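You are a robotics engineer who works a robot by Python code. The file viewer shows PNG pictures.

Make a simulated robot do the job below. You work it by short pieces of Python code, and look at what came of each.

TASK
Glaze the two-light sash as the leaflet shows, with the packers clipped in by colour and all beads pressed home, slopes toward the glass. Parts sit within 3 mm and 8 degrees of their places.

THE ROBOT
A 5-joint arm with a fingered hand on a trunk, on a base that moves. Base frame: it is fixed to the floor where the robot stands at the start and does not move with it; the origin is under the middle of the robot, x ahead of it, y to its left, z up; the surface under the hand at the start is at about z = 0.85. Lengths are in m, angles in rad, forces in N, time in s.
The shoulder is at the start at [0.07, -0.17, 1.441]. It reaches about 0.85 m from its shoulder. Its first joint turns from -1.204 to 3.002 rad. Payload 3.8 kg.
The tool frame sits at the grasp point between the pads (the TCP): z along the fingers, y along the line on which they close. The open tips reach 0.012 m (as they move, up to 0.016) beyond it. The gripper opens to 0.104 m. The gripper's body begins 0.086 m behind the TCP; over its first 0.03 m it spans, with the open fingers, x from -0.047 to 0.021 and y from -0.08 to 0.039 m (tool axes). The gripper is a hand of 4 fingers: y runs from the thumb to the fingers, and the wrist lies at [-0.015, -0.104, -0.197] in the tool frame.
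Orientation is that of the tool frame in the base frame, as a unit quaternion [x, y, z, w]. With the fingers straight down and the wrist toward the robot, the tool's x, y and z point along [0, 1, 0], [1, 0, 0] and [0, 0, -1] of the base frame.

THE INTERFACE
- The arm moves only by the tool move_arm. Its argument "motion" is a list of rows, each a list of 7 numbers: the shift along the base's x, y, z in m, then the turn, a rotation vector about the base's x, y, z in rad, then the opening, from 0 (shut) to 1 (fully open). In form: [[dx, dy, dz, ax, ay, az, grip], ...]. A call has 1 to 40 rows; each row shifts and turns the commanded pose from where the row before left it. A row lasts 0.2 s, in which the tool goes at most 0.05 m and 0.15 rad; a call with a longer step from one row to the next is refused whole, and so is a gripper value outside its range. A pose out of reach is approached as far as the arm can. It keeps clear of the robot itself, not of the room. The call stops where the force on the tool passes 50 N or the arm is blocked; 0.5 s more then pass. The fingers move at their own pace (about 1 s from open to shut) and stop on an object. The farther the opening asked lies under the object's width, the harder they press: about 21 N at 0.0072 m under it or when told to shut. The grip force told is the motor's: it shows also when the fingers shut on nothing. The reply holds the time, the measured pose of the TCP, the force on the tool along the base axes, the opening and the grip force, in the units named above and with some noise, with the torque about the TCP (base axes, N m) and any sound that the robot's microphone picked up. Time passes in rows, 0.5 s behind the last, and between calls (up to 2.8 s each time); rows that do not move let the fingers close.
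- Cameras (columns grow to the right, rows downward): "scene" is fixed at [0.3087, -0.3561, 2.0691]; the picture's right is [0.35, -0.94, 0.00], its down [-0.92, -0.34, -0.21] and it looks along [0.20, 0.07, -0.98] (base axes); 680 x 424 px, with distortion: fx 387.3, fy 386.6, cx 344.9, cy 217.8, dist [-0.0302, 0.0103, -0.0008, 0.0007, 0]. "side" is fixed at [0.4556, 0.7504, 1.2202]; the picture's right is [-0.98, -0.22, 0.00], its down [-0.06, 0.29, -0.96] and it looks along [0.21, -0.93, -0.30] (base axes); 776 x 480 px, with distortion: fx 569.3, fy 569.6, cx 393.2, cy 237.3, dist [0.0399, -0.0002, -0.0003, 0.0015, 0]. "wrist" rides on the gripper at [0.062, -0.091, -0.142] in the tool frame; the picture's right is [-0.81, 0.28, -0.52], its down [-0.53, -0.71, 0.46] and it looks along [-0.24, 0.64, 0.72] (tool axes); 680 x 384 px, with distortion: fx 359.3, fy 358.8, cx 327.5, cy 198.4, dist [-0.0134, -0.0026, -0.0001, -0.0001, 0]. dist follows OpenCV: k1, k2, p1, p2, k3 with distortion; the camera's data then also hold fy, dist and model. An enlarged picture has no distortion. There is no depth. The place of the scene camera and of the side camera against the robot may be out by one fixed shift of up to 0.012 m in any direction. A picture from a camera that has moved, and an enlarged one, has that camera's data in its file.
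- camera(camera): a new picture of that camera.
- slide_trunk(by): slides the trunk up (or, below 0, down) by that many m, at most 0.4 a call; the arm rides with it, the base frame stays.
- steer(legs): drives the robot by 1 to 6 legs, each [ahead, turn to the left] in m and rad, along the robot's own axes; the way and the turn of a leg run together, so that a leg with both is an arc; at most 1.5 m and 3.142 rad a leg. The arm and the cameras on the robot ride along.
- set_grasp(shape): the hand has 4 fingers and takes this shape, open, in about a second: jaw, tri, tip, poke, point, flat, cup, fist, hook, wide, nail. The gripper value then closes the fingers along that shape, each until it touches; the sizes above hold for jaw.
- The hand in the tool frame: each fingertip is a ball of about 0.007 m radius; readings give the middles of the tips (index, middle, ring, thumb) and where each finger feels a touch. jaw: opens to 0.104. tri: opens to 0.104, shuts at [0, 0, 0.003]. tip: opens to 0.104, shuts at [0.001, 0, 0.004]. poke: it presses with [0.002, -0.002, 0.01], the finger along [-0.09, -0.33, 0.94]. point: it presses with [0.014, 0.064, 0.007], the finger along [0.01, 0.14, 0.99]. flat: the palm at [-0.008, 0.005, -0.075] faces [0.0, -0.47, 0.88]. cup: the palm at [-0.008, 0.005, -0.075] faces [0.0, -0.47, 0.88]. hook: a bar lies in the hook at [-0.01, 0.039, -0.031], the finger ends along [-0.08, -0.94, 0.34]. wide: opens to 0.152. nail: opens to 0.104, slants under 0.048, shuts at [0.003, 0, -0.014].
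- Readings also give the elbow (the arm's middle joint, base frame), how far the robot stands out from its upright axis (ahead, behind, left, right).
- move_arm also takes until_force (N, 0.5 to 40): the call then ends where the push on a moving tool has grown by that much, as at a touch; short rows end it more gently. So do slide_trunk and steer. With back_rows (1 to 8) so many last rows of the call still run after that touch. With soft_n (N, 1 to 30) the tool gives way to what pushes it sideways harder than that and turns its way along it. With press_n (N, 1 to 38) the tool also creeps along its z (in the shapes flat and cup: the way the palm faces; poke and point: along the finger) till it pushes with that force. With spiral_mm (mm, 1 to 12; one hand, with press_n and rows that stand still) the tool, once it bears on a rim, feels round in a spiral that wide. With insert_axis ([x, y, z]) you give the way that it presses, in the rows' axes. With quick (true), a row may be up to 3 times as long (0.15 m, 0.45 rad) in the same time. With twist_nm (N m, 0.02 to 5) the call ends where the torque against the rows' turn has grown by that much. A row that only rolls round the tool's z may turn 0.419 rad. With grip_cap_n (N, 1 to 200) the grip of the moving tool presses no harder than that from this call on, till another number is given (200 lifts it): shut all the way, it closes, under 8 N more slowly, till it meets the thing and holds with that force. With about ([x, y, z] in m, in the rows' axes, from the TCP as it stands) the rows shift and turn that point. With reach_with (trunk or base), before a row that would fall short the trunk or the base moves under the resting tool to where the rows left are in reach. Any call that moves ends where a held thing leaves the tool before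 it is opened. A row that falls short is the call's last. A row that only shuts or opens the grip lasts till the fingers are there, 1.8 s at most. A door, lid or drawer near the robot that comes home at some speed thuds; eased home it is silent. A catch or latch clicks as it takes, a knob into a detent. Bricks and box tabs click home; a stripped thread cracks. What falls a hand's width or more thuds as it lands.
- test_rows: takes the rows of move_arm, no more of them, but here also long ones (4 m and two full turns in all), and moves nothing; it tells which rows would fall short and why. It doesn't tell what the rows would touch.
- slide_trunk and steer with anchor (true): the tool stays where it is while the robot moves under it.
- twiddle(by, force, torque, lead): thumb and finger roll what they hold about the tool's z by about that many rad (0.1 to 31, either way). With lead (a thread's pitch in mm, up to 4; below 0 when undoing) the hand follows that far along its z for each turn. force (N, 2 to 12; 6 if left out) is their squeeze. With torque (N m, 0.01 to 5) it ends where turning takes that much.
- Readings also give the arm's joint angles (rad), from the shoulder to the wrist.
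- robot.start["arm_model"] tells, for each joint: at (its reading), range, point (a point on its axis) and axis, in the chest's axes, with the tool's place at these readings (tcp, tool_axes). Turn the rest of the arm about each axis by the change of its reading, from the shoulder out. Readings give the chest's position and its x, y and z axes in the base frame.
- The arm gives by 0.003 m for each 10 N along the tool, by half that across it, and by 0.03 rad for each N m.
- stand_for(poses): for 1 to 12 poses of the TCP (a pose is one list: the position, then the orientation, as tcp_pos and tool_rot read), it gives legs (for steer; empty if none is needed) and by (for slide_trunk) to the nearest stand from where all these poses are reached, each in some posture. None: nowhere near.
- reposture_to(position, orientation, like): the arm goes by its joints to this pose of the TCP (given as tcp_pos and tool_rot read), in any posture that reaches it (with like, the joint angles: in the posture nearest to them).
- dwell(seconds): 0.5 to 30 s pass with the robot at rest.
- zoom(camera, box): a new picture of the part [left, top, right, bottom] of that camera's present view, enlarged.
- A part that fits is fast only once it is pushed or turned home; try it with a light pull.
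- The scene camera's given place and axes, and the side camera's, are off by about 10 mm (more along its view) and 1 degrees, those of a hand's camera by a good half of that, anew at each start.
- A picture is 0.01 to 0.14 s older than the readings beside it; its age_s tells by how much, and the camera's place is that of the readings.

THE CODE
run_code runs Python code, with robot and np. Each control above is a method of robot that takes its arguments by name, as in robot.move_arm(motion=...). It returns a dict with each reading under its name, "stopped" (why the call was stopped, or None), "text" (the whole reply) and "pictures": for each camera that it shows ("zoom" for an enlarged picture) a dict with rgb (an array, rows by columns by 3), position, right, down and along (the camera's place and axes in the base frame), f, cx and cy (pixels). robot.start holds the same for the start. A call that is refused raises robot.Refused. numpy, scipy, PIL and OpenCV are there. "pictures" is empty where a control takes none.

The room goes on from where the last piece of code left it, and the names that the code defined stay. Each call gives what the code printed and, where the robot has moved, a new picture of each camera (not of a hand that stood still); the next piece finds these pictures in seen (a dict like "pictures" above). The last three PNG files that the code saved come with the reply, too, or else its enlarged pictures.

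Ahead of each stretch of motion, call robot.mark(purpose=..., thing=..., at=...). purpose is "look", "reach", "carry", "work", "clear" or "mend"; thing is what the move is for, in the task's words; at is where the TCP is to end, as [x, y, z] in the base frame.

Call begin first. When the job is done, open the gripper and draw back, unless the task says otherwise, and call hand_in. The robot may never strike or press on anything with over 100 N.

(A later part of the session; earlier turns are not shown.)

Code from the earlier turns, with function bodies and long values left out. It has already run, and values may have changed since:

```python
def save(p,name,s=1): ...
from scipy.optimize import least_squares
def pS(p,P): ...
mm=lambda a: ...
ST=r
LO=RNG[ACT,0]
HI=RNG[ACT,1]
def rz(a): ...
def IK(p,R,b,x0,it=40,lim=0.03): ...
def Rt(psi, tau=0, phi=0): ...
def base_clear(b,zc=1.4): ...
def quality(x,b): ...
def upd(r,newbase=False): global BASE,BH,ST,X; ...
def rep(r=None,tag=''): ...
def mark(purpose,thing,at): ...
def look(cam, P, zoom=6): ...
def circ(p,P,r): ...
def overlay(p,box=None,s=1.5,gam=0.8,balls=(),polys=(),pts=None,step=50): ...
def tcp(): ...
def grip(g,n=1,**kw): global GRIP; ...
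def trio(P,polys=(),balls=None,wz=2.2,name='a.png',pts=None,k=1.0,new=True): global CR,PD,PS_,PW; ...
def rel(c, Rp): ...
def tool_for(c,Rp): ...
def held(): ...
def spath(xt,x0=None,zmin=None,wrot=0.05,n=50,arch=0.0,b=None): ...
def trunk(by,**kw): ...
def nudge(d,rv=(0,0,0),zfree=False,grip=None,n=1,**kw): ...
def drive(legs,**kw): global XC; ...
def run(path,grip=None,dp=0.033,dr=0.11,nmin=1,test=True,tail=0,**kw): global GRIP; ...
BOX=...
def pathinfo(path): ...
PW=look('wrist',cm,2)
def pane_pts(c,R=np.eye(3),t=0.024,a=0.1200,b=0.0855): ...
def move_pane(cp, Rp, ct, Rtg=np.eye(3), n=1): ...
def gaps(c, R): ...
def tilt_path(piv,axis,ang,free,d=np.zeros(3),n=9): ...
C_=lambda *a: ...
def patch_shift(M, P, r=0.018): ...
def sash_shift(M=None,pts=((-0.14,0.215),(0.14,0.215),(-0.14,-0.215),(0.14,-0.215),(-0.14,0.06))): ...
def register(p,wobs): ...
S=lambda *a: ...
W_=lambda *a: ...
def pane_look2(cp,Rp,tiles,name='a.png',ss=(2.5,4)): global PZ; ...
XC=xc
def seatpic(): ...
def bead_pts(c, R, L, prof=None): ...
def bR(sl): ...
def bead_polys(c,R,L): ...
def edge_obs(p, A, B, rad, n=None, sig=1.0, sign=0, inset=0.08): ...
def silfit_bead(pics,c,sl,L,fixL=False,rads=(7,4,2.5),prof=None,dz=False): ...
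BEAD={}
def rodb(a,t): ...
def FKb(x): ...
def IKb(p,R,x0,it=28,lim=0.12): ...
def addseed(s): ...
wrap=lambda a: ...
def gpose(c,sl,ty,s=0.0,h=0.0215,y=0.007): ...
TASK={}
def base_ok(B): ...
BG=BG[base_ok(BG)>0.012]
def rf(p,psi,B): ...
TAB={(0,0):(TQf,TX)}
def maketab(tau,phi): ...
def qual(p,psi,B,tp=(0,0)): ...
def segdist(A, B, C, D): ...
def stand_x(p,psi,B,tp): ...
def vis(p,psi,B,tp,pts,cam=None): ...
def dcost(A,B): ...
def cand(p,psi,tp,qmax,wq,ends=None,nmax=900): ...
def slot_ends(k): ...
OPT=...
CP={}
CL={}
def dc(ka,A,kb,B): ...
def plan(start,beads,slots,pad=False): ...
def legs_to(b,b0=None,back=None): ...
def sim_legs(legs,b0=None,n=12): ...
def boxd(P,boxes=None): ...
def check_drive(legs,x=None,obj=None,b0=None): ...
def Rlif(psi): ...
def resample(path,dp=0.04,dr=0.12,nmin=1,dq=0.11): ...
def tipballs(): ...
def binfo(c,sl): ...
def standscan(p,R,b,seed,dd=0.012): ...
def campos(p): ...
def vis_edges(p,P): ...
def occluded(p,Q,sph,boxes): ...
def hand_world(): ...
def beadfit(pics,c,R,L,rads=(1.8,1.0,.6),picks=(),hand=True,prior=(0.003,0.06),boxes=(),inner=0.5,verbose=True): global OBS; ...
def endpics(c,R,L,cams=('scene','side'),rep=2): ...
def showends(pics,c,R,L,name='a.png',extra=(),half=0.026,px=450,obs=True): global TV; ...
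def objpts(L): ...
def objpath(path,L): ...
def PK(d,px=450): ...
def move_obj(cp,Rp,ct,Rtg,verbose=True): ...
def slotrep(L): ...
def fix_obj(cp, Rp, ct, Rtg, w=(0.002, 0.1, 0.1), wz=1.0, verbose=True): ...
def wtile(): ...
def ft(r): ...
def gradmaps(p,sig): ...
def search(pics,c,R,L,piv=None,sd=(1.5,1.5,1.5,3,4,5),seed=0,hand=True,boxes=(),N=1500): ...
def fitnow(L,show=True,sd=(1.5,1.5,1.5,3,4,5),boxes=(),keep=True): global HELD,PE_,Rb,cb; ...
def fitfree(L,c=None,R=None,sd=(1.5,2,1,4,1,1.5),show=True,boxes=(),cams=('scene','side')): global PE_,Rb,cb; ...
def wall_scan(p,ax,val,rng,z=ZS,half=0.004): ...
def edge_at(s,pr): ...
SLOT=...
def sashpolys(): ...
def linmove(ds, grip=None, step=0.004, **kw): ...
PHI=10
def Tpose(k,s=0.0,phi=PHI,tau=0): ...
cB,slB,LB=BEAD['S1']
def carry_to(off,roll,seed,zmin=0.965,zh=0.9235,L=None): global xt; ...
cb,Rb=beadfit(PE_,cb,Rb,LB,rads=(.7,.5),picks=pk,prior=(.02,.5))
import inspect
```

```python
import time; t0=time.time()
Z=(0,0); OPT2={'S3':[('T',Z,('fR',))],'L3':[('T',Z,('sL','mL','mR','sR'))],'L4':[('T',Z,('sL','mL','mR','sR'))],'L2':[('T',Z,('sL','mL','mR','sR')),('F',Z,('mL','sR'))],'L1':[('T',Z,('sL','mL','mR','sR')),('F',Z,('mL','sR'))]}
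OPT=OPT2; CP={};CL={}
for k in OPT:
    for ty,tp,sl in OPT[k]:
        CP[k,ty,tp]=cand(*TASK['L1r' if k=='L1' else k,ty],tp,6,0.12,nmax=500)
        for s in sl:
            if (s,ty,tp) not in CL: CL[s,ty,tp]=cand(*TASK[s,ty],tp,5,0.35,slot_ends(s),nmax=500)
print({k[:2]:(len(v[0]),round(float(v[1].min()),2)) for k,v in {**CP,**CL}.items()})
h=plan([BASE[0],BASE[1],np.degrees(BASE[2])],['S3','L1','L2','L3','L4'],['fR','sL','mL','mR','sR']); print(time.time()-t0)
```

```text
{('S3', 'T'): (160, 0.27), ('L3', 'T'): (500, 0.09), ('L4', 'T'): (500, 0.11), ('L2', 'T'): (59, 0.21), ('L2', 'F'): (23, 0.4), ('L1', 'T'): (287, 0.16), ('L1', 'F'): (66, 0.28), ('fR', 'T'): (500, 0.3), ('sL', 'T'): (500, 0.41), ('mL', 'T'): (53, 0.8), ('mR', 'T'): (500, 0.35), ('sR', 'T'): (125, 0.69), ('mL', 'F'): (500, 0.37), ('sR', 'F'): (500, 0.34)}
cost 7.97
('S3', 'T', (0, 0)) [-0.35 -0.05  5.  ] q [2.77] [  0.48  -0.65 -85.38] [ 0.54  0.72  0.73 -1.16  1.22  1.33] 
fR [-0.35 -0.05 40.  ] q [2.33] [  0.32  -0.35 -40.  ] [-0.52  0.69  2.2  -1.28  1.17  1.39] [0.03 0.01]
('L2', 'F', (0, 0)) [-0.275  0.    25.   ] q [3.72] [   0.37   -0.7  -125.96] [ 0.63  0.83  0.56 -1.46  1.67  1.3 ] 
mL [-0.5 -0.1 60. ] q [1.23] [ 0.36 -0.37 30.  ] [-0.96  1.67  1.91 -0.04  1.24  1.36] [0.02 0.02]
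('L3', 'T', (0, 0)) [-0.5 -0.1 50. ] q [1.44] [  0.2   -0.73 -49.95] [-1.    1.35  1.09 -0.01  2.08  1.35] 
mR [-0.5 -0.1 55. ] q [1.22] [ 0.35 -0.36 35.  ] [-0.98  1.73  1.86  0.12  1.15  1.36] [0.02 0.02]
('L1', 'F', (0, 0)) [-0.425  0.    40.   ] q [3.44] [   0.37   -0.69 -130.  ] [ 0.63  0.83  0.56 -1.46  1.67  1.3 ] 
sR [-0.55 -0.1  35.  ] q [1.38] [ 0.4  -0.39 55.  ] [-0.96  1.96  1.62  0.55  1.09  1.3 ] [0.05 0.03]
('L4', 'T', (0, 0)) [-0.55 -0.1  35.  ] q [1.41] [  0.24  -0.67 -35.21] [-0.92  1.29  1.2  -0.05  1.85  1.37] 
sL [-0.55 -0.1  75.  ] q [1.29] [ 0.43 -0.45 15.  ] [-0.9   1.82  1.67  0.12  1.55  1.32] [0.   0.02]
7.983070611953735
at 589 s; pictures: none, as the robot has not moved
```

```python
print({k:np.round(v,3).tolist() for k,v in BOX.items()})
def gp(c,sl,ty,phi=None,s=0.0,h=0.0125):
    phi=(2.5 if ty=='T' else -1.5) if phi is None else phi
    p,psi=gpose(c,sl,ty,s=s,h=h,y=0.009); return p,Rt(psi,0,phi)
def pick_pose(k,ty,**kw): return gp(*BEAD[k][:2],ty,**kw)
def slot_pose(k,ty,**kw): return gp(SLOT[k][0]+[0,0,0.0125],SLOT[k][1],ty,**kw)
def robust(p,R,b,seed,dd=0.012,da=1.2):
    b=np.r_[b[:2],np.radians(b[2])]; x0,e=IK(p,R,b,np.array(seed,float),lim=.05)
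    if e>1e-4: return None
    q=[];z=[]
    for d in([dd,0,0],[-dd,0,0],[0,dd,0],[0,-dd,0],[0,0,np.radians(da)],[0,0,-np.radians(da)]):
        x,e=IK(p,R,b+d,x0,lim=.05,it=25)
        if e>1e-4: return None
        q.append(quality(x,b+d)); z.append(x[5])
    q=np.array(q); return x0,q[:,0].max(),q[:,1].max(),max(z),min(z),base_clear(b,min(z))
def scan(p,R,seed,us,vs,ths,top=12,zmax=1.42):
    o=[]
    for u in us:
        for v in vs:
            for t in ths:
                r=robust(p,R,[u,v,t],seed)
                if r and r[3]<zmax and r[5]>0.02: o.append((r[1]/10+r[2],u,v,t,r))
    o.sort(key=lambda a:a[0])
    for a in o[:top]: print(np.round(a[1:4],3),a[4][0].round(2),np.round(a[4][1:],2))
    return o
p,R=pick_pose('S3','T'); o=scan(p,R,[0.54,0.72,0.73,-1.16,1.22,1.33],np.arange(-0.40,-0.24,.025),np.arange(-0.125,0.1,.025),[0,5,10,15])
```

```text
{'near': [[-0.165, -0.24, 0.85], [-0.129, 0.24, 0.918]], 'far': [[0.129, -0.24, 0.85], [0.165, 0.24, 0.918]], 'left': [[-0.165, 0.204, 0.87], [0.165, 0.24, 0.918]], 'right': [[-0.165, -0.24, 0.87], [0.165, -0.204, 0.918]], 'mull': [[-0.13, -0.015, 0.87], [0.13, 0.015, 0.918]], 'lipN': [[-0.13, -0.21, 0.85], [-0.105, 0.21, 0.879]], 'lipF': [[0.105, -0.21, 0.85], [0.13, 0.21, 0.879]], 'lipL': [[-0.13, 0.181, 0.87], [0.13, 0.21, 0.879]], 'lipM': [[-0.13, -0.039, 0.87], [0.13, 0.039, 0.879]], 'lipR': [[-0.13, -0.21, 0.87], [0.13, -0.18, 0.879]], 'rack': [[0.193, -0.175, 0.85], [0.281, 0.175, 0.898]], 'stand': [[0.297, -0.226, 0.85], [0.5, 0.226, 0.919]], 'table': [[-0.216, -0.7, 0.8], [0.522, 0.68, 0.85]], 'lifter': [[-0.13, -0.552, 0.85], [-0.069, -0.491, 0.93]], 'b_n': [[-0.129, -0.186, 0.9], [-0.11, 0.187, 0.928]]}
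[-0.25  -0.125  5.   ] [-0.01  0.69  1.3  -1.24  1.52  1.4 ] [6.22 1.14 1.41 1.39 0.07]
[-0.275 -0.1    5.   ] [ 0.11  0.69  1.13 -1.17  1.44  1.4 ] [6.54 1.19 1.41 1.39 0.1 ]
[-0.325 -0.1   10.   ] [ 0.23  0.7   0.9  -1.08  1.43  1.4 ] [6.76 1.2  1.42 1.39 0.13]
[-0.325 -0.125 10.   ] [ 0.17  0.7   1.06 -1.19  1.47  1.39] [6.34 1.27 1.4  1.38 0.13]
[-0.275 -0.125  5.   ] [ 0.07  0.69  1.29 -1.29  1.47  1.38] [6.11 1.31 1.39 1.37 0.1 ]
[-0.25 -0.05  0.  ] [ 0.2   0.68  1.01 -1.06  1.32  1.4 ] [7.13 1.21 1.41 1.38 0.08]
[-0.25  -0.025  0.   ] [ 0.28  0.68  0.83 -0.94  1.27  1.41] [7.79 1.17 1.42 1.39 0.08]
[-0.25  -0.075  0.   ] [ 0.14  0.68  1.18 -1.18  1.35  1.38] [6.58 1.31 1.4  1.37 0.08]
[-0.3   -0.075  5.   ] [ 0.24  0.69  0.97 -1.11  1.35  1.39] [6.73 1.32 1.4  1.37 0.12]
[-0.3  -0.05  5.  ] [ 0.32  0.7   0.8  -0.99  1.31  1.39] [7.21 1.29 1.41 1.38 0.12]
[-0.375 -0.125 15.   ] [ 0.3   0.72  0.8  -1.09  1.44  1.39] [6.44 1.38 1.4  1.38 0.17]
[-0.3 -0.1  5. ] [ 0.19  0.69  1.13 -1.22  1.39  1.37] [6.32 1.41 1.39 1.36 0.12]
at 589 s; pictures: none, as the robot has not moved
```

```python
p,R=slot_pose('fR','T')
for seed in ([-0.52,0.69,2.2,-1.28,1.17,1.39],[-0.99,2.31,2.07,-0.85,2.57,1.26],[-0.9,1.3,2.0,-0.3,1.8,1.4]):
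    print(seed); o=scan(p,R,seed,np.arange(-0.45,-0.27,.025),np.arange(-0.125,0.001,.025),[10,20,30,40,50],top=10,zmax=1.44)
```

```text
[-0.52, 0.69, 2.2, -1.28, 1.17, 1.39]
[-0.4 -0.1 50. ] [-0.52  0.81  2.11 -1.28  1.4   1.4 ] [5.92 1.21 1.41 1.38 0.11]
[-0.375 -0.1   50.   ] [-0.58  0.86  2.25 -1.38  1.47  1.37] [6.19 1.22 1.38 1.36 0.08]
[-0.425 -0.1   50.   ] [-0.45  0.76  1.96 -1.18  1.33  1.42] [6.27 1.23 1.44 1.41 0.13]
[-0.4   -0.075 50.   ] [-0.62  0.89  2.09 -1.2   1.52  1.4 ] [6.53 1.27 1.42 1.39 0.11]
[-0.425 -0.125 50.   ] [-0.38  0.71  2.   -1.27  1.26  1.41] [5.94 1.34 1.42 1.4  0.13]
[-0.4   -0.125 50.   ] [-0.43  0.74  2.14 -1.38  1.31  1.38] [5.68 1.38 1.39 1.37 0.11]
[-0.375 -0.125 50.   ] [-0.47  0.77  2.28 -1.48  1.35  1.36] [5.51 1.45 1.37 1.34 0.08]
[-0.375 -0.05  40.   ] [-0.49  0.73  2.19 -1.27  1.2   1.38] [6.14 1.41 1.4  1.37 0.11]
[-0.35 -0.05 40.  ] [-0.55  0.79  2.33 -1.37  1.27  1.35] [6.44 1.39 1.37 1.34 0.08]
[-0.4  -0.05 40.  ] [-0.42  0.68  2.04 -1.18  1.12  1.41] [6.48 1.47 1.43 1.4  0.13]
[-0.99, 2.31, 2.07, -0.85, 2.57, 1.26]
[-0.9, 1.3, 2.0, -0.3, 1.8, 1.4]
[-0.35 -0.1  50.  ] [-0.63  0.91  2.39 -1.49  1.53  1.34] [8.6  1.27 1.36 1.33 0.06]
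[-0.375 -0.075 50.   ] [-0.71  0.99  2.24 -1.29  1.63  1.38] [12.04  1.34  1.39  1.36  0.08]
[-0.35  -0.075 50.   ] [-0.79  1.09  2.38 -1.4   1.76  1.35] [34.29  1.73  1.36  1.33  0.06]
[-0.4  -0.05 50.  ] [-0.74  1.03  2.1  -1.13  1.69  1.4 ] [29.44  3.17  1.42  1.38  0.11]
at 589 s; pictures: none, as the robot has not moved
```

```python
bT=[-0.375,-0.122,15]; p,R=pick_pose('S3','T'); xs3=standscan(p,R,bT,[0.3,0.72,0.8,-1.09,1.44,1.39]); standscan(*slot_pose('fR','T'),[-0.375,-0.122,50],[-0.47,0.77,2.28,-1.48,1.35,1.36])
xu=XC.copy(); xu[5]=1.48
for bk in (0,1):
    legs=legs_to(bT,back=bk); check_drive(legs,xu)
# two-arc alternative
def arcs(b,b0=None,w=1.0):
    b0=BASE if b0 is None else b0; best=[]
    for s in range(24):
        rg=np.random.default_rng(s); x0=np.r_[rg.normal(size=2)*.3,rg.normal()*.7]
        def L(x): return [[x[0],x[2]],[x[1],np.radians(b[2])-b0[2]-x[2]]]
        r=least_squares(lambda x:np.r_[100*(sim_legs(L(x),b0,n=20)[-1][:2]-b[:2]),0.3*x[:2],0.3*.3*x[2],0.3*.3*L(x)[1][1]],x0); best.append((r.cost,L(r.x)))
    return min(best,key=lambda t:t[0])[1]
lg=arcs(np.array(bT)); check_drive(lg,xu)
```

```text
[-0.375 -0.122 15.   ] [ 0.31  0.72  0.78 -1.08  1.44  1.39] [(1.392, 1.2), (1.406, 1.1), (1.376, 1.4), (1.393, 1.3), (1.389, 1.3)]
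[-0.375 -0.122 50.   ] [-0.49  0.78  2.28 -1.47  1.36  1.36] [(1.357, 1.3), (1.344, 1.3), (1.37, 1.3), (1.365, 1.2), (1.348, 1.4)]
legs [[0.0, -100.978], [0.256, 0.0], [0.0, 64.306]] end [-0.375 -0.122] 15.0 arm 0.2 base 0.085 obj 0.081 umax 0.19 tcp [ 187.8 -492.1 1017. ]
legs [[0.0, 79.022], [-0.256, 0.0], [0.0, -115.694]] end [-0.375 -0.122] 15.0 arm 0.056 base -0.091 obj 0.053 umax 0.299 tcp [ 187.8 -492.1 1017. ]
legs [[-0.417, -114.234], [0.61, 77.563]] end [-0.375 -0.122] 15.0 arm 0.2 base 0.171 obj 0.087 umax 0.19 tcp [ 187.8 -492.1 1017. ]
at 589 s; pictures: none, as the robot has not moved
```

```python
mark('clear','short bead',tcp()+[0,0,0.075]); trunk(1.475-X[5]); rep()
p,R=pick_pose('S3','T'); mark('reach','short bead',p)
drive(legs_to(bT,back=0))
xt,e=IK(p,R,BASE,xs3); print(xt.round(3),e,quality(xt,BASE))
path=spath(xt,XC,zmin=0.94); print(pathinfo(path))
```

```text
t 590.6 tcp [ 129.7  110.8 1011.6] fk [ 130.2  110.9 1011.6] F [ 0.5  0.2 -0.4] w 0.0 g 21.2 zc 1.4764  
base [-0.3697 -0.1153] 18.3
 t 599.7 tcp [ 212.1 -454.2 1011.1] fk [ 212.6 -453.6 1011.3] F [-0.1  0.3  1.2] w 0.0 g 21.3 zc 1.4759  
[ 0.33   0.732  0.55  -0.898  1.468  1.425] 5.795248218723721e-08 (np.float64(6.992199856395812), np.float64(1.0785196762780864))
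{'zmin': 0.913, 'zmax': 1.013, 'end': [182.4, -651.2, 913.3], 'clear': 0.128, 'tilt': 11.1, 'jump': 0.075}
at 600 s; pictures: scene, wrist, side
```

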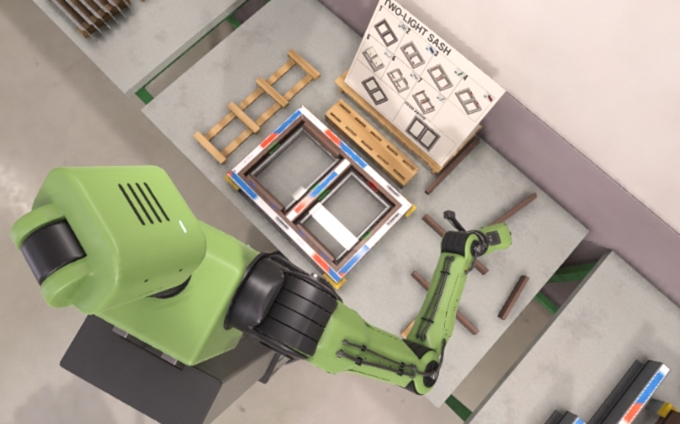

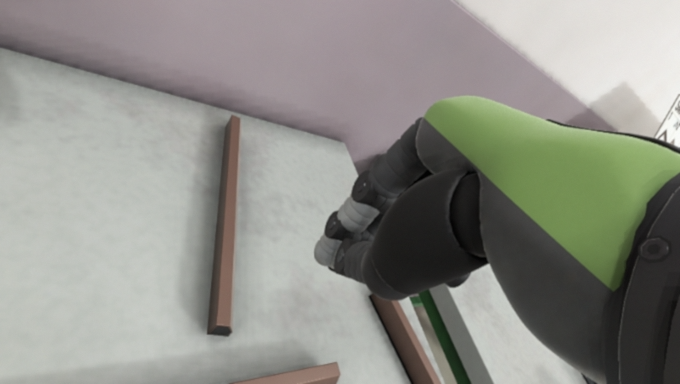

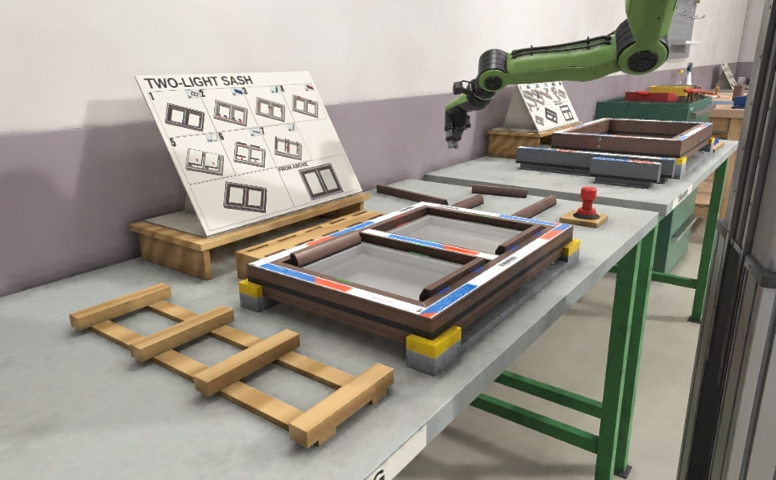

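```python
cB,slB,LB=BEAD['S3']; cS,slS=SLOT['fR']
r=run(path,grip=0.36); rep(); trunk(0.8875-tcp()[2]); rep(); binfo(cB,slB)
trio(tcp()-[0,0,0.012],bead_polys(cB,bR(slB),LB),k=1.5)
```

```text
band -5.0..5.0 mm
 t 602.7 tcp [ 182.5 -651.2  913.5] fk [ 181.5 -651.3  913.4] F [-0.  -0.2 -0.6] w 0.0365 g 0.1 zc 1.4763  
 t 603.7 tcp [ 182.3 -650.7  888.3] fk [ 182.3 -650.2  888.2] F [-0.1 -0.2  0. ] w 0.0365 g 0.1 zc 1.4519  
tips in bead frame [[9.2, -16.7, 35.4], [-9.1, -17.2, 34.8], [0.8, 35.8, 33.7]] tcp [-0.   9.7 38.2]
at 604 s; pictures: scene, wrist, side, a.png
```

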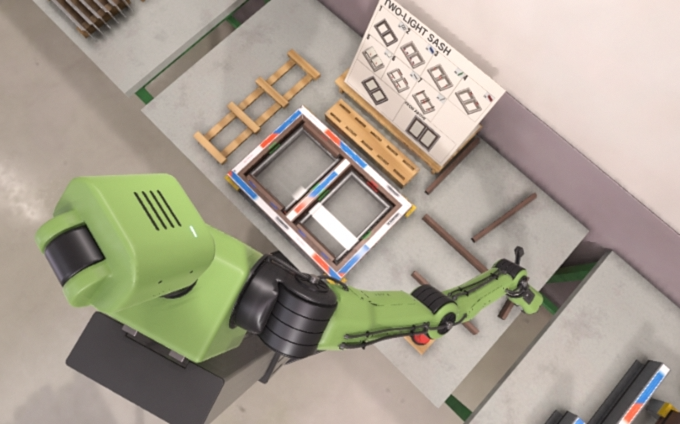

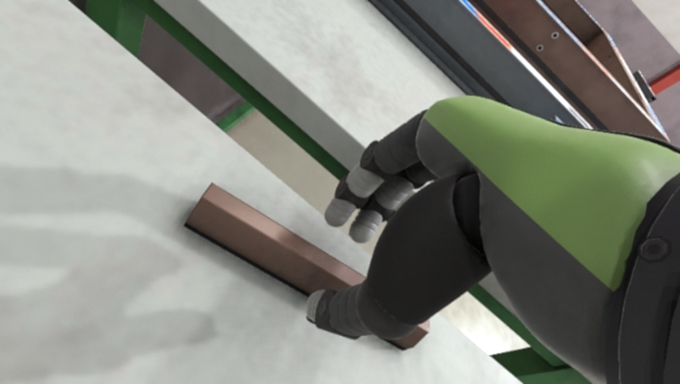

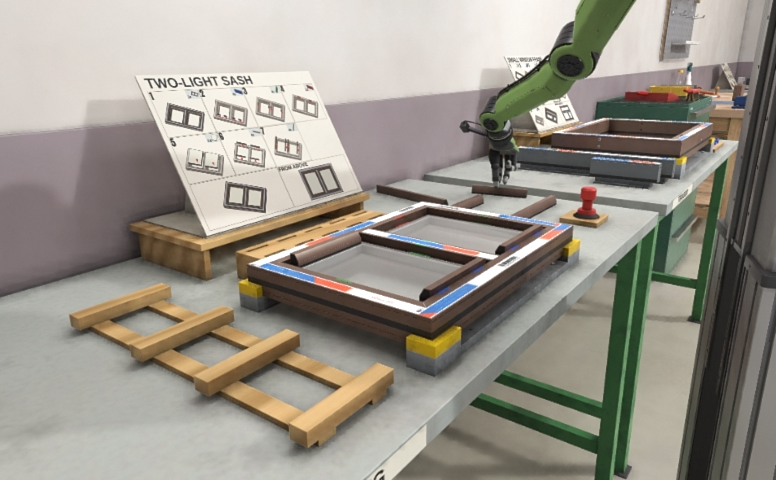

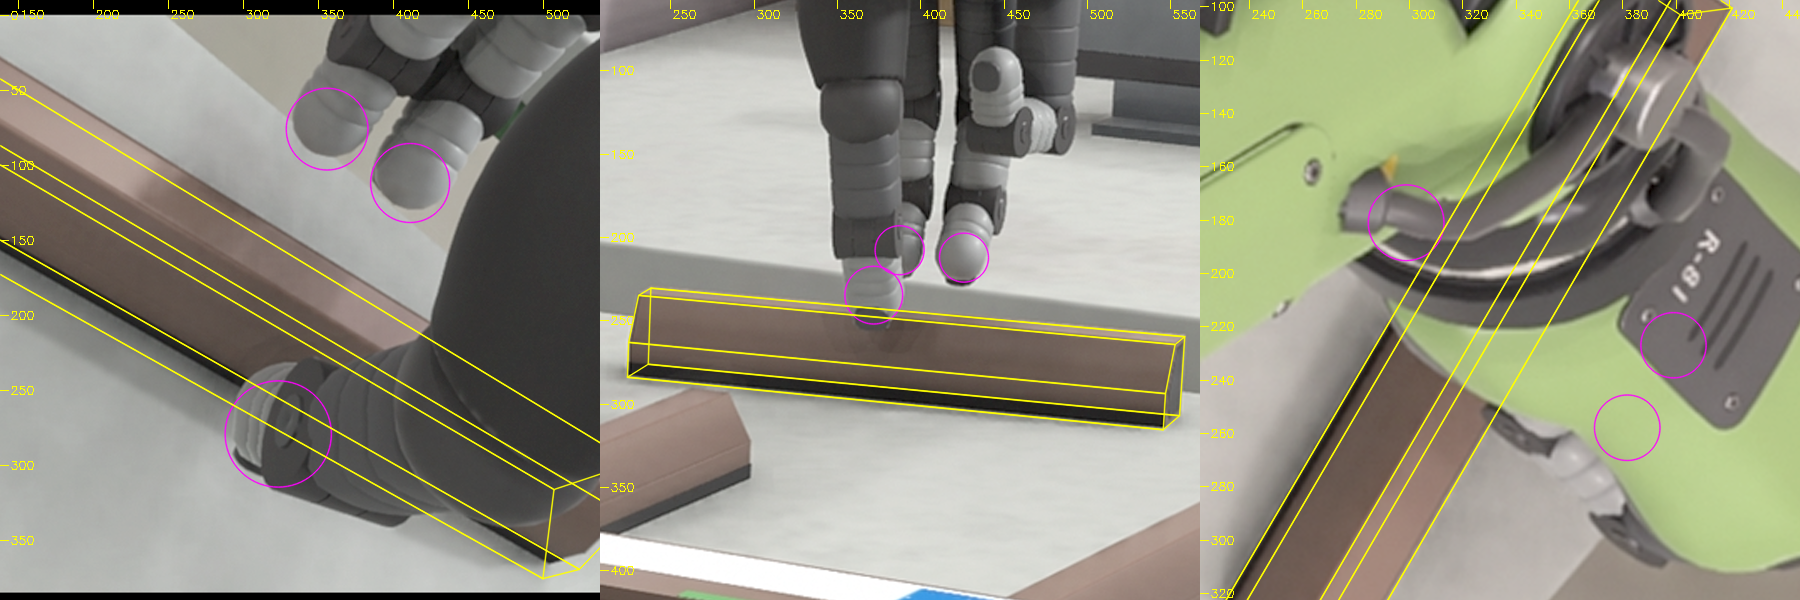

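```python
def wristfit(c,sl,L,show=True,z=1.25):
    global PW
    PW=look('wrist',tcp()-[0,0,.02],z); sph=hand_world(); R=bR(sl); x=np.zeros(3)
    mod=lambda x:bead_pts(c+R@[x[0],x[1],0],rz(x[2])@R,L)
    # coarse grid on the gradient picture
    ppm=circ(PW,c,.001)[1]; P=mod(x); E=vis_edges(PW,P); H_,W_=PW['rgb'].shape[:2]
    S=[(i,j,t,(1 if sil else .5)*(1 if j-i==5 else 3)) for i,j,sil in E for t in (np.linspace(.02,.98,40) if j-i==5 else (.25,.5,.75)) if not occluded(PW,P[i]+t*(P[j]-P[i]),sph,[])]
    I=np.array([s[0] for s in S]);J=np.array([s[1] for s in S]);T=np.array([s[2] for s in S])[:,None];Wt=np.array([s[3] for s in S])
    def sc(x,sig):
        P=mod(x); A=P[I]+T*(P[J]-P[I]); a=pS(PW,A); b=pS(PW,A+(P[J]-P[I])*.01); d=b-a; d/=np.linalg.norm(d,axis=1)[:,None]; gx_,gy_=gradmaps(PW,sig)
        ok=(a[:,0]>1)&(a[:,0]<W_-2)&(a[:,1]>1)&(a[:,1]<H_-2); xi=np.clip(np.round(a[:,0]).astype(int),0,W_-1); yi=np.clip(np.round(a[:,1]).astype(int),0,H_-1)
        return (np.tanh(np.linalg.norm(-d[:,1:]*gx_[yi,xi]+d[:,:1]*gy_[yi,xi],axis=1)/4)*ok*Wt).sum()
    rg=np.random.default_rng(0); Xs=rg.normal(size=(1500,3))*[.004,.003,.02]
    for sig,jit in((2.5,.3),(1.5,.12),(1.0,.05),(1.0,0)):
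        s=np.array([sc(x,sig) for x in Xs]); E_=Xs[np.argsort(-s)[:12]]; Xs=np.r_[E_,E_[rg.integers(12,size=400)]+rg.normal(size=(400,3))*np.array([.004,.003,.02])*jit]
    x=E_[0]; print('wrist fit along,across',mm(x[:2]),'yaw',np.degrees(x[2]).round(2))
    if show: P=mod(x); save(overlay(PW,[0,0,W_,H_],s=2,balls=tipballs(),polys=[P[[i,j]] for i,j,_ in vis_edges(PW,P)],gam=.7,step=50),'a.png')
    return x
xw=wristfit(cB,slB,LB)
```

```text
wrist fit along,across [-0.3 -3.7] yaw -0.06
at 604 s; pictures: a.png
```

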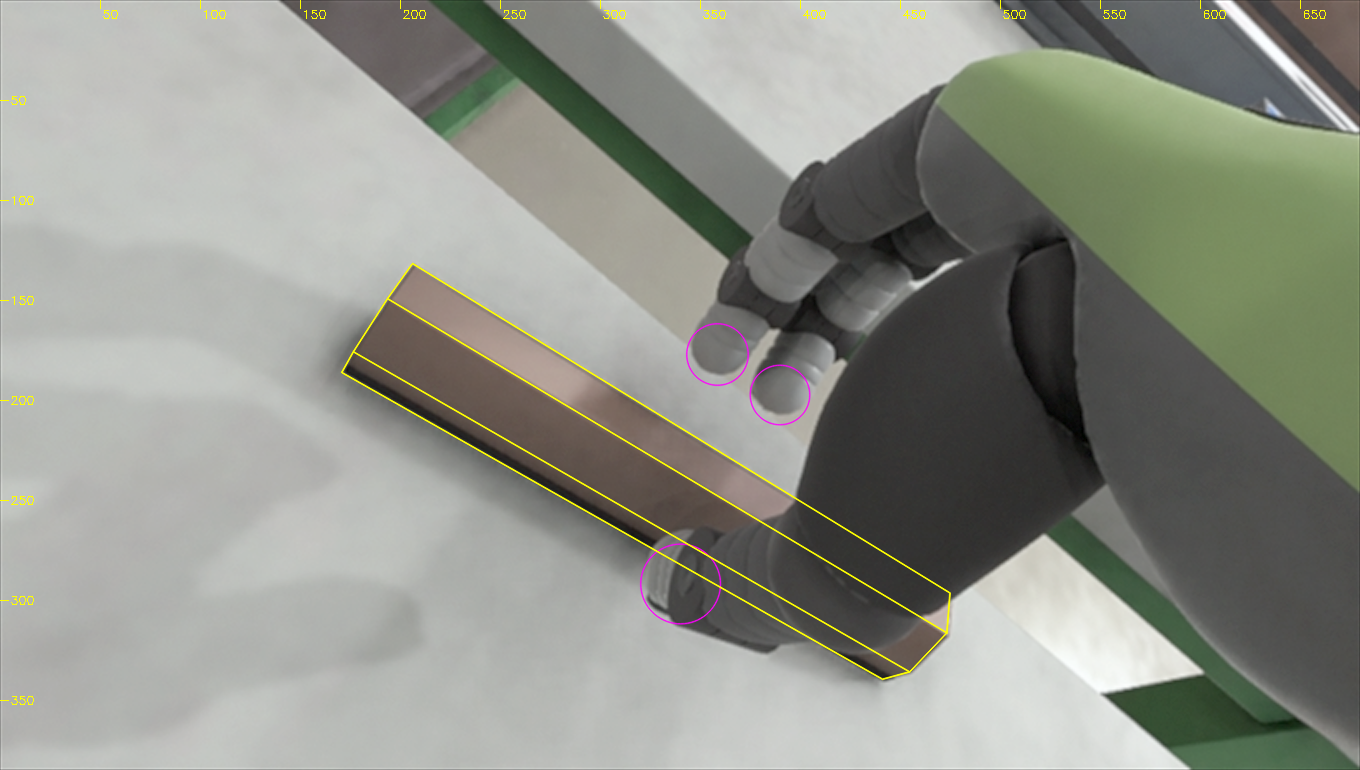

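```python
cB2=cB+bR(slB)@[0,-0.003,0]
p,R=gp(cB2,slB,'T'); d=p-tcp(); d[2]=0; print(mm(d))
nudge(d); rep()
r=trunk(0.8605-tcp()[2],until_force=3); rep(); binfo(cB2,slB); ft(r)
```

```text
[ 0.6 -3.7  0. ]
 t 604.1 tcp [ 182.5 -653.5  885.7] fk [ 182.2 -653.7  886.4] F [ 0.1 -0.8  0. ] w 0.0365 g 0.0 zc 1.4506  
 t 606.4 tcp [ 183.4 -654.8  862.8] fk [ 183.4 -654.2  863.6] F [1.1 0.2 0.5] w 0.0371 g 0.0 zc 1.4257 the force on the tool changed by as much as was asked; the commanded pose is now the measured one {'touch': [None, None, None, [0.0038, -0.0308, 0.0115]]}
tips in bead frame [[9.6, -18.0, 9.9], [-8.7, -18.4, 9.3], [1.1, 34.6, 8.2]] tcp [ 0.4  8.5 13.2]
606.4 [[9.2, 26.1, 4.0], [-9.1, 26.5, 4.6], [0.8, -26.5, 3.5]] 0.0371 0.0
at 606 s; pictures: scene, wrist, side
```

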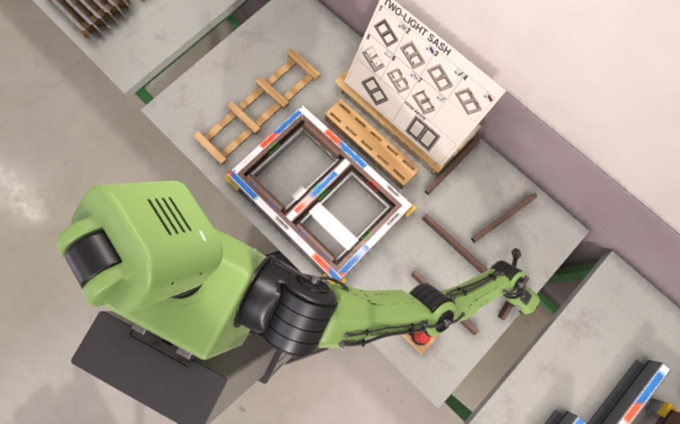

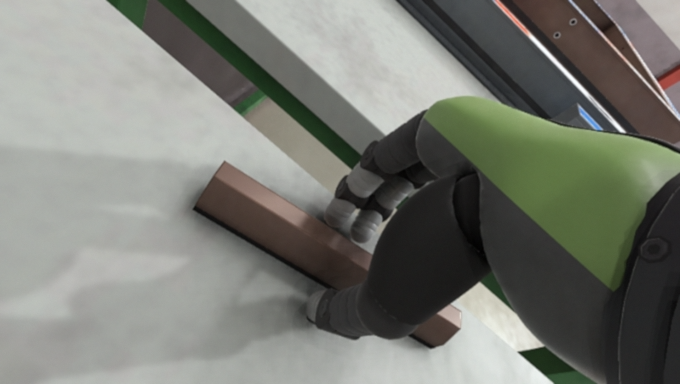

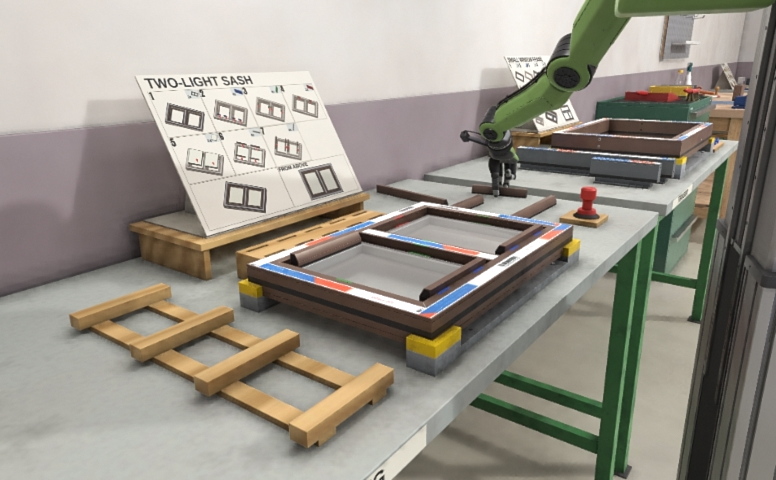

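```python
r=grip(0,n=5,grip_cap_n=8); rep(); ft(r); binfo(cB2,slB)
HELD=rel(cB2,bR(slB))
trio(tcp()-[0,0,0.005],bead_polys(cB2,bR(slB),LB),k=1.5)
```

```text
t 608.8 tcp [ 183.2 -655.   862.7] fk [ 182.6 -654.4  863.3] F [ 1.1  0.6 -0.1] w 0.0108 g 8.5 zc 1.4258  {'touch': [[0.0086, 0.0063, 0.0043], [-0.0101, 0.0071, 0.0037], None, [0.0002, -0.011, 0.0039]]}
608.8 [[9.0, 10.4, 4.8], [-8.9, 13.3, 3.8], [-1.3, -16.1, 3.4]] 0.0108 8.5
tips in bead frame [[9.1, -2.5, 8.4], [-8.8, -5.4, 9.5], [-1.3, 24.0, 8.6]] tcp [-0.2  8.5 13. ]
at 609 s; pictures: scene, wrist, side, a.png
```

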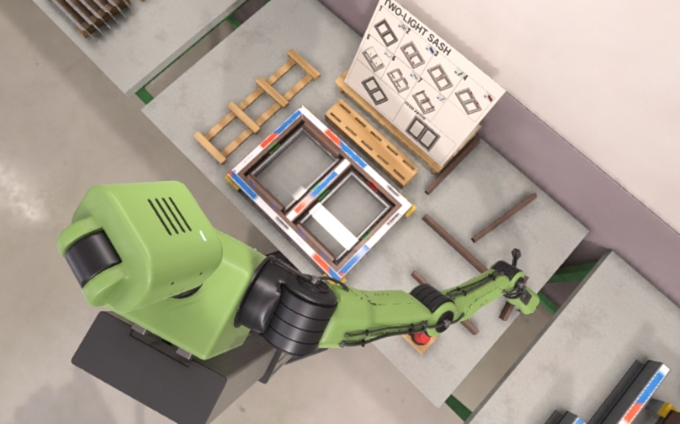

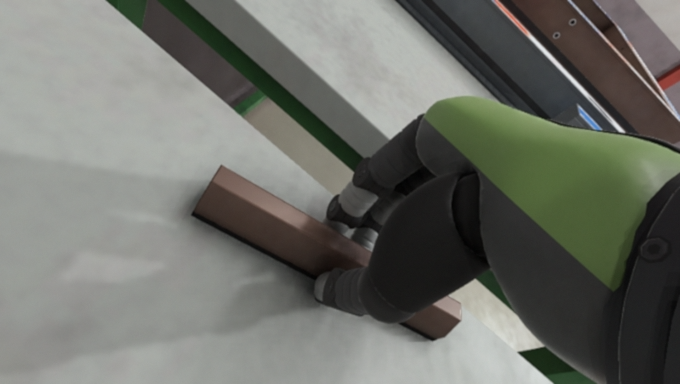

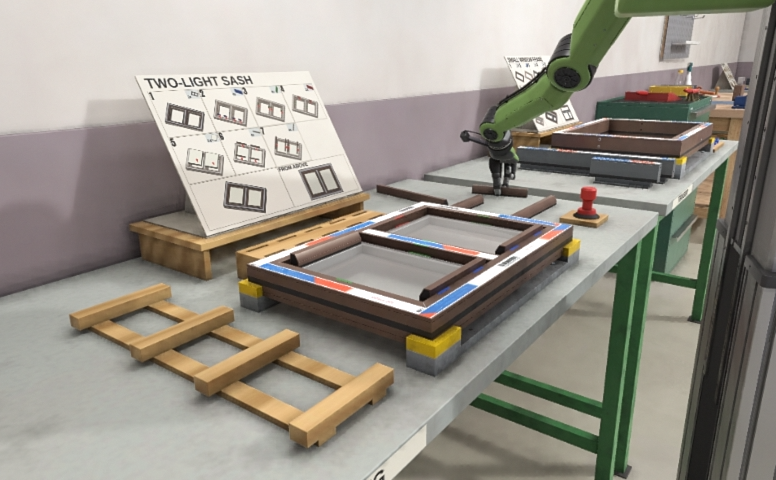

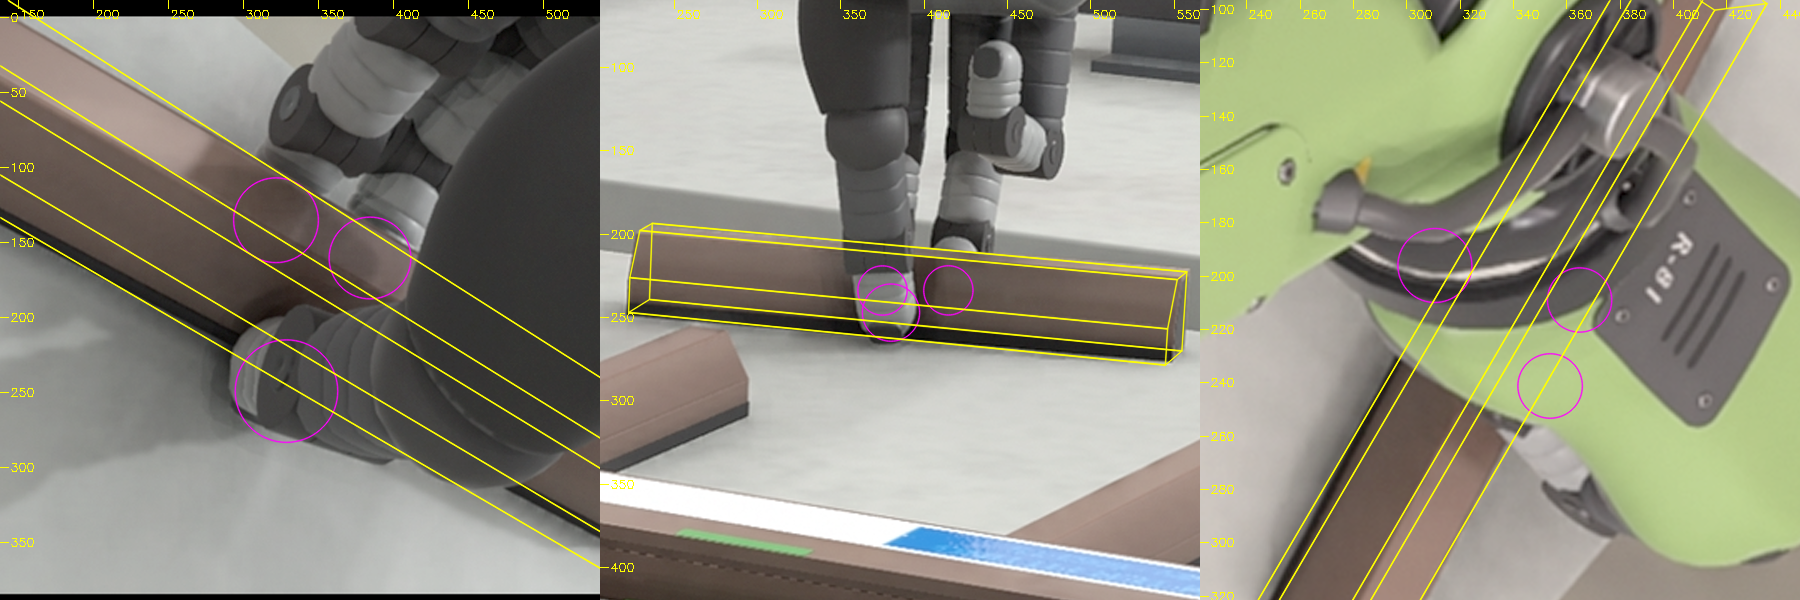

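```python
HELD=rel(cB2+bR(slB)@[0,0.001,0],bR(slB))
pT,RT=tool_for(cS+bR(slS)@[0,0.002,0.02],bR(slS)); mark('carry','short bead',pT)
r=trunk(1.485-X[5]); rep(); ft(r)
bT=[BASE[0],BASE[1],50]; xt=standscan(pT,RT,bT,[-0.49,0.78,2.28,-1.47,1.36,1.36])
path=spath(xt,XC,zmin=0.93,arch=0.02); print(pathinfo(path),objpath(path,LB))
check_drive(legs_to(bT),path[-1],obj=objpts(LB))
trio(tcp()-[0,0,0.005],bead_polys(*held(),LB),k=1.5)
```

```text
t 610.0 tcp [ 181.8 -653.6  921.8] fk [ 183.1 -653.9  922.4] F [ 0.3 -0.2 -0.4] w 0.0109 g 8.6 zc 1.4844  {'touch': [[0.0094, 0.0058, 0.0044], [-0.0098, 0.0073, 0.0037], None, [0.0, -0.0111, 0.0034]]}
610.0 [[9.3, 10.8, 3.9], [-9.3, 12.2, 4.5], [-1.3, -16.1, 3.4]] 0.0109 8.6
[-0.369 -0.115 50.   ] [-0.53  0.82  2.3  -1.47  1.41  1.36] [(1.363, 1.3), (1.35, 1.3), (1.376, 1.2), (1.369, 1.2), (1.354, 1.4)]
{'zmin': 0.923, 'zmax': 1.06, 'end': [50.3, -367.3, 1059.5], 'clear': 0.13, 'tilt': 7.6, 'jump': 0.082} [0.909 0.059]
legs [[0.0, 31.738]] end [-0.369 -0.115] 50.0 arm 0.224 base 0.078 obj 0.128 umax 0.134 tcp [ 120.4 -109.  1059.5]
at 610 s; pictures: scene, wrist, side, a.png
```

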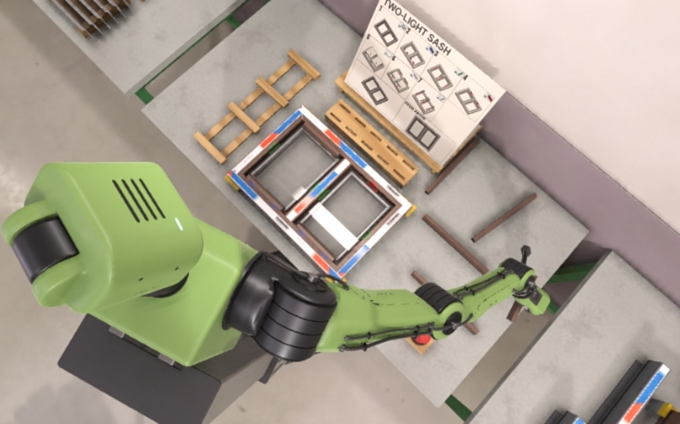

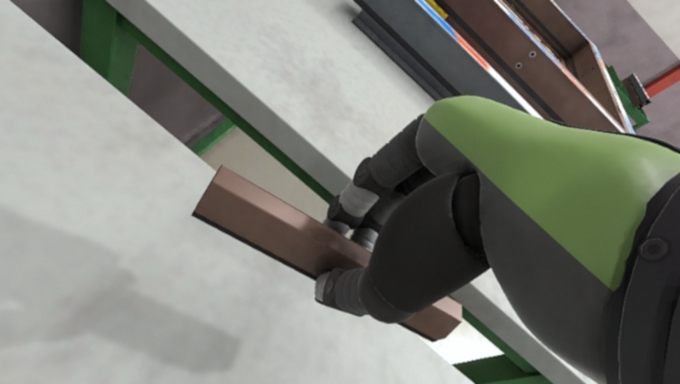

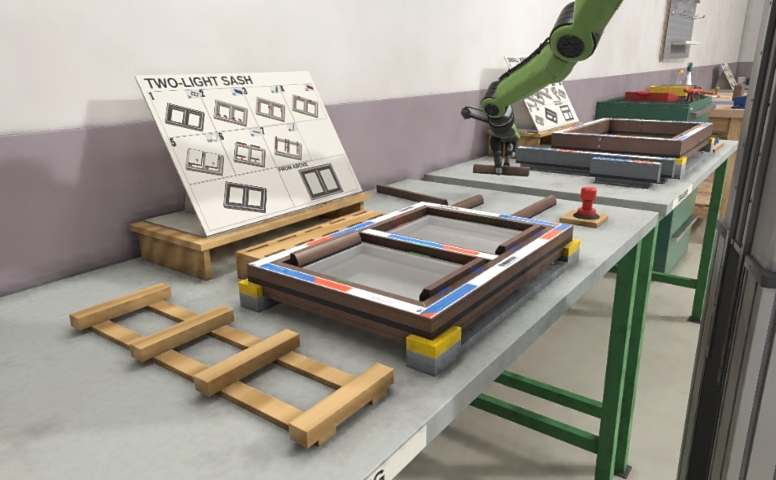

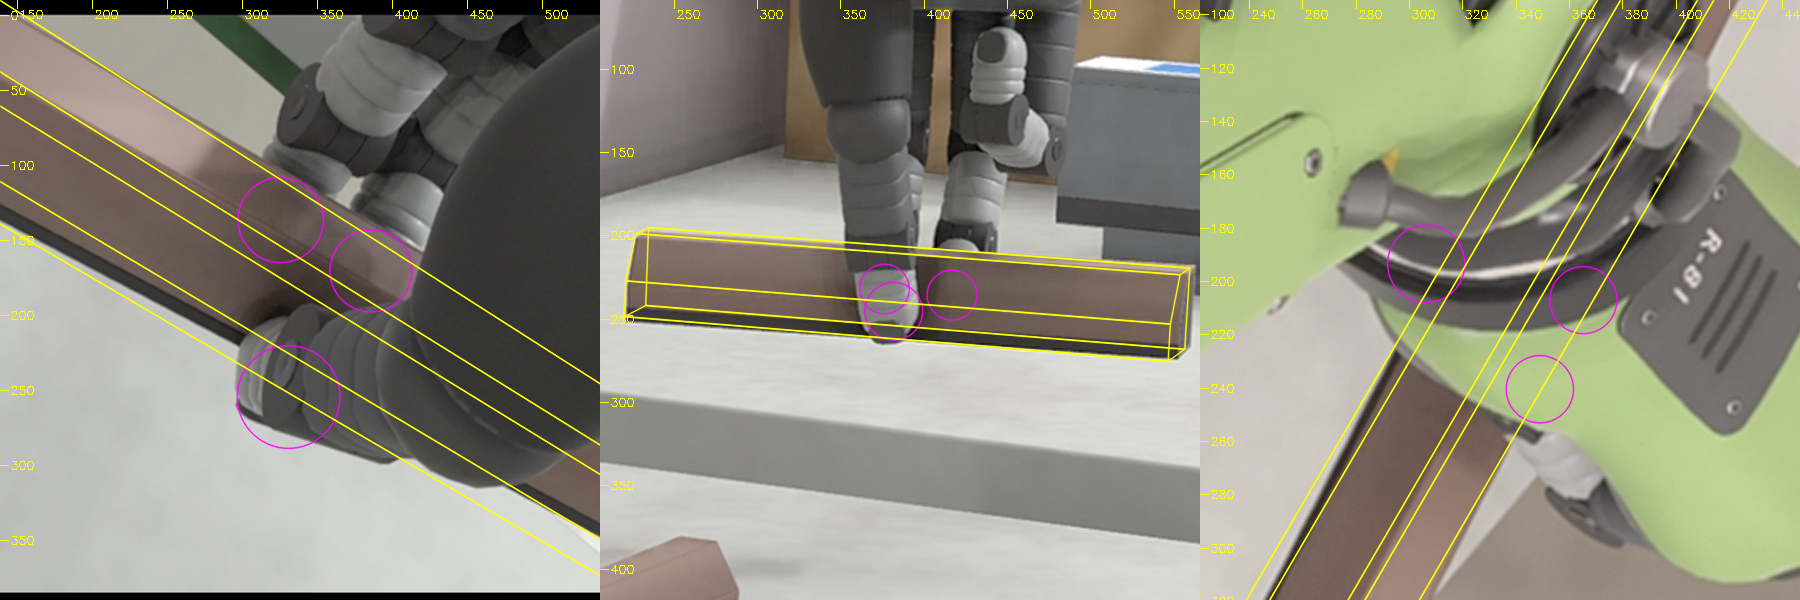

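```python
run(path); rep(); drive(legs_to(bT)); ft(ST)
carry_to(np.array([0,0.0015,0.02]),0,xt,zmin=1.0,zh=0.9235)
ft(ST); fitnow(LB); binfo(cb,slS)
```

```text
band -5.0..5.0 mm
 t 614.1 tcp [  50.5 -369.9 1061.1] fk [  50.3 -368.9 1061.4] F [ 0.2 -0.4 -0.8] w 0.0109 g 8.1 zc 1.4848  {'touch': [[0.0093, 0.0071, 0.0054], [-0.0094, 0.0074, 0.0032], None, [0.0002, -0.0103, 0.0035]]}
base [-0.369  -0.1151] 50.64
 t 616.2 tcp [ 120.1 -105.6 1060.7] fk [ 120.4 -106.3 1060.6] F [-0.1 -0.5 -0.5] w 0.0118 g 7.6 zc 1.4852  {'touch': [[0.0088, 0.0072, 0.0042], [-0.0094, 0.0069, 0.003], None, [-0.0007, -0.0104, 0.0028]]}
616.2 [[9.1, 11.1, 4.8], [-9.3, 12.2, 4.5], [-0.2, -16.0, 3.7]] 0.0118 7.6
[-0.547  0.832  2.299 -1.457  1.44   1.365] 0.0 [5.5 1.2]
{'zmin': 1.057, 'zmax': 1.06, 'end': [120.9, -109.0, 1057.5], 'clear': 0.222, 'tilt': 2.6, 'jump': 0.0} [1.044 0.126]
 t 616.9 tcp [ 120.8 -108.1 1058. ] fk [ 121.  -109.6 1057.9] F [ 0.2 -0.5 -0.1] w 0.0118 g 8.0 zc 1.4852  {'touch': [[0.0089, 0.007, 0.0042], [-0.0093, 0.0067, 0.0032], None, [0.0003, -0.0115, 0.0029]]}
 t 618.8 tcp [ 121.2 -109.8  936.3] fk [ 120.6 -109.5  936.4] F [ 0.6  0.6 -0.2] w 0.0118 g 7.8 zc 1.3651  {'touch': [[0.0086, 0.0074, 0.0039], [-0.0088, 0.0069, 0.0027], None, [0.0003, -0.0103, 0.003]]}
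618.8 [[9.1, 11.1, 4.8], [-9.3, 12.2, 4.5], [-0.2, -16.0, 3.7]] 0.0118 7.8
search 0.716 [-0.2 -0.1  0.3] [0.  0.6 2.2]
fit n 411 med 0.11 c [ 127.9 -109.8  923.4] shift [-0.5 -0.2 -0.2] turn(bead axes) [ 1.59  0.33 -0.42]
roll,pitch,yaw [1.8  1.13 1.71] back foot ends (along,off wall,up) [[-76.7, -0.3, 20.2], [74.8, 4.3, 17.2]] centre [-0.9  2.  18.7]
tips in bead frame [[9.1, -4.6, 8.5], [-9.3, -5.7, 8.9], [-0.2, 22.5, 8.6]] tcp [ 0.1  7.  13. ]
at 619 s; pictures: scene, wrist, side, a.png
```

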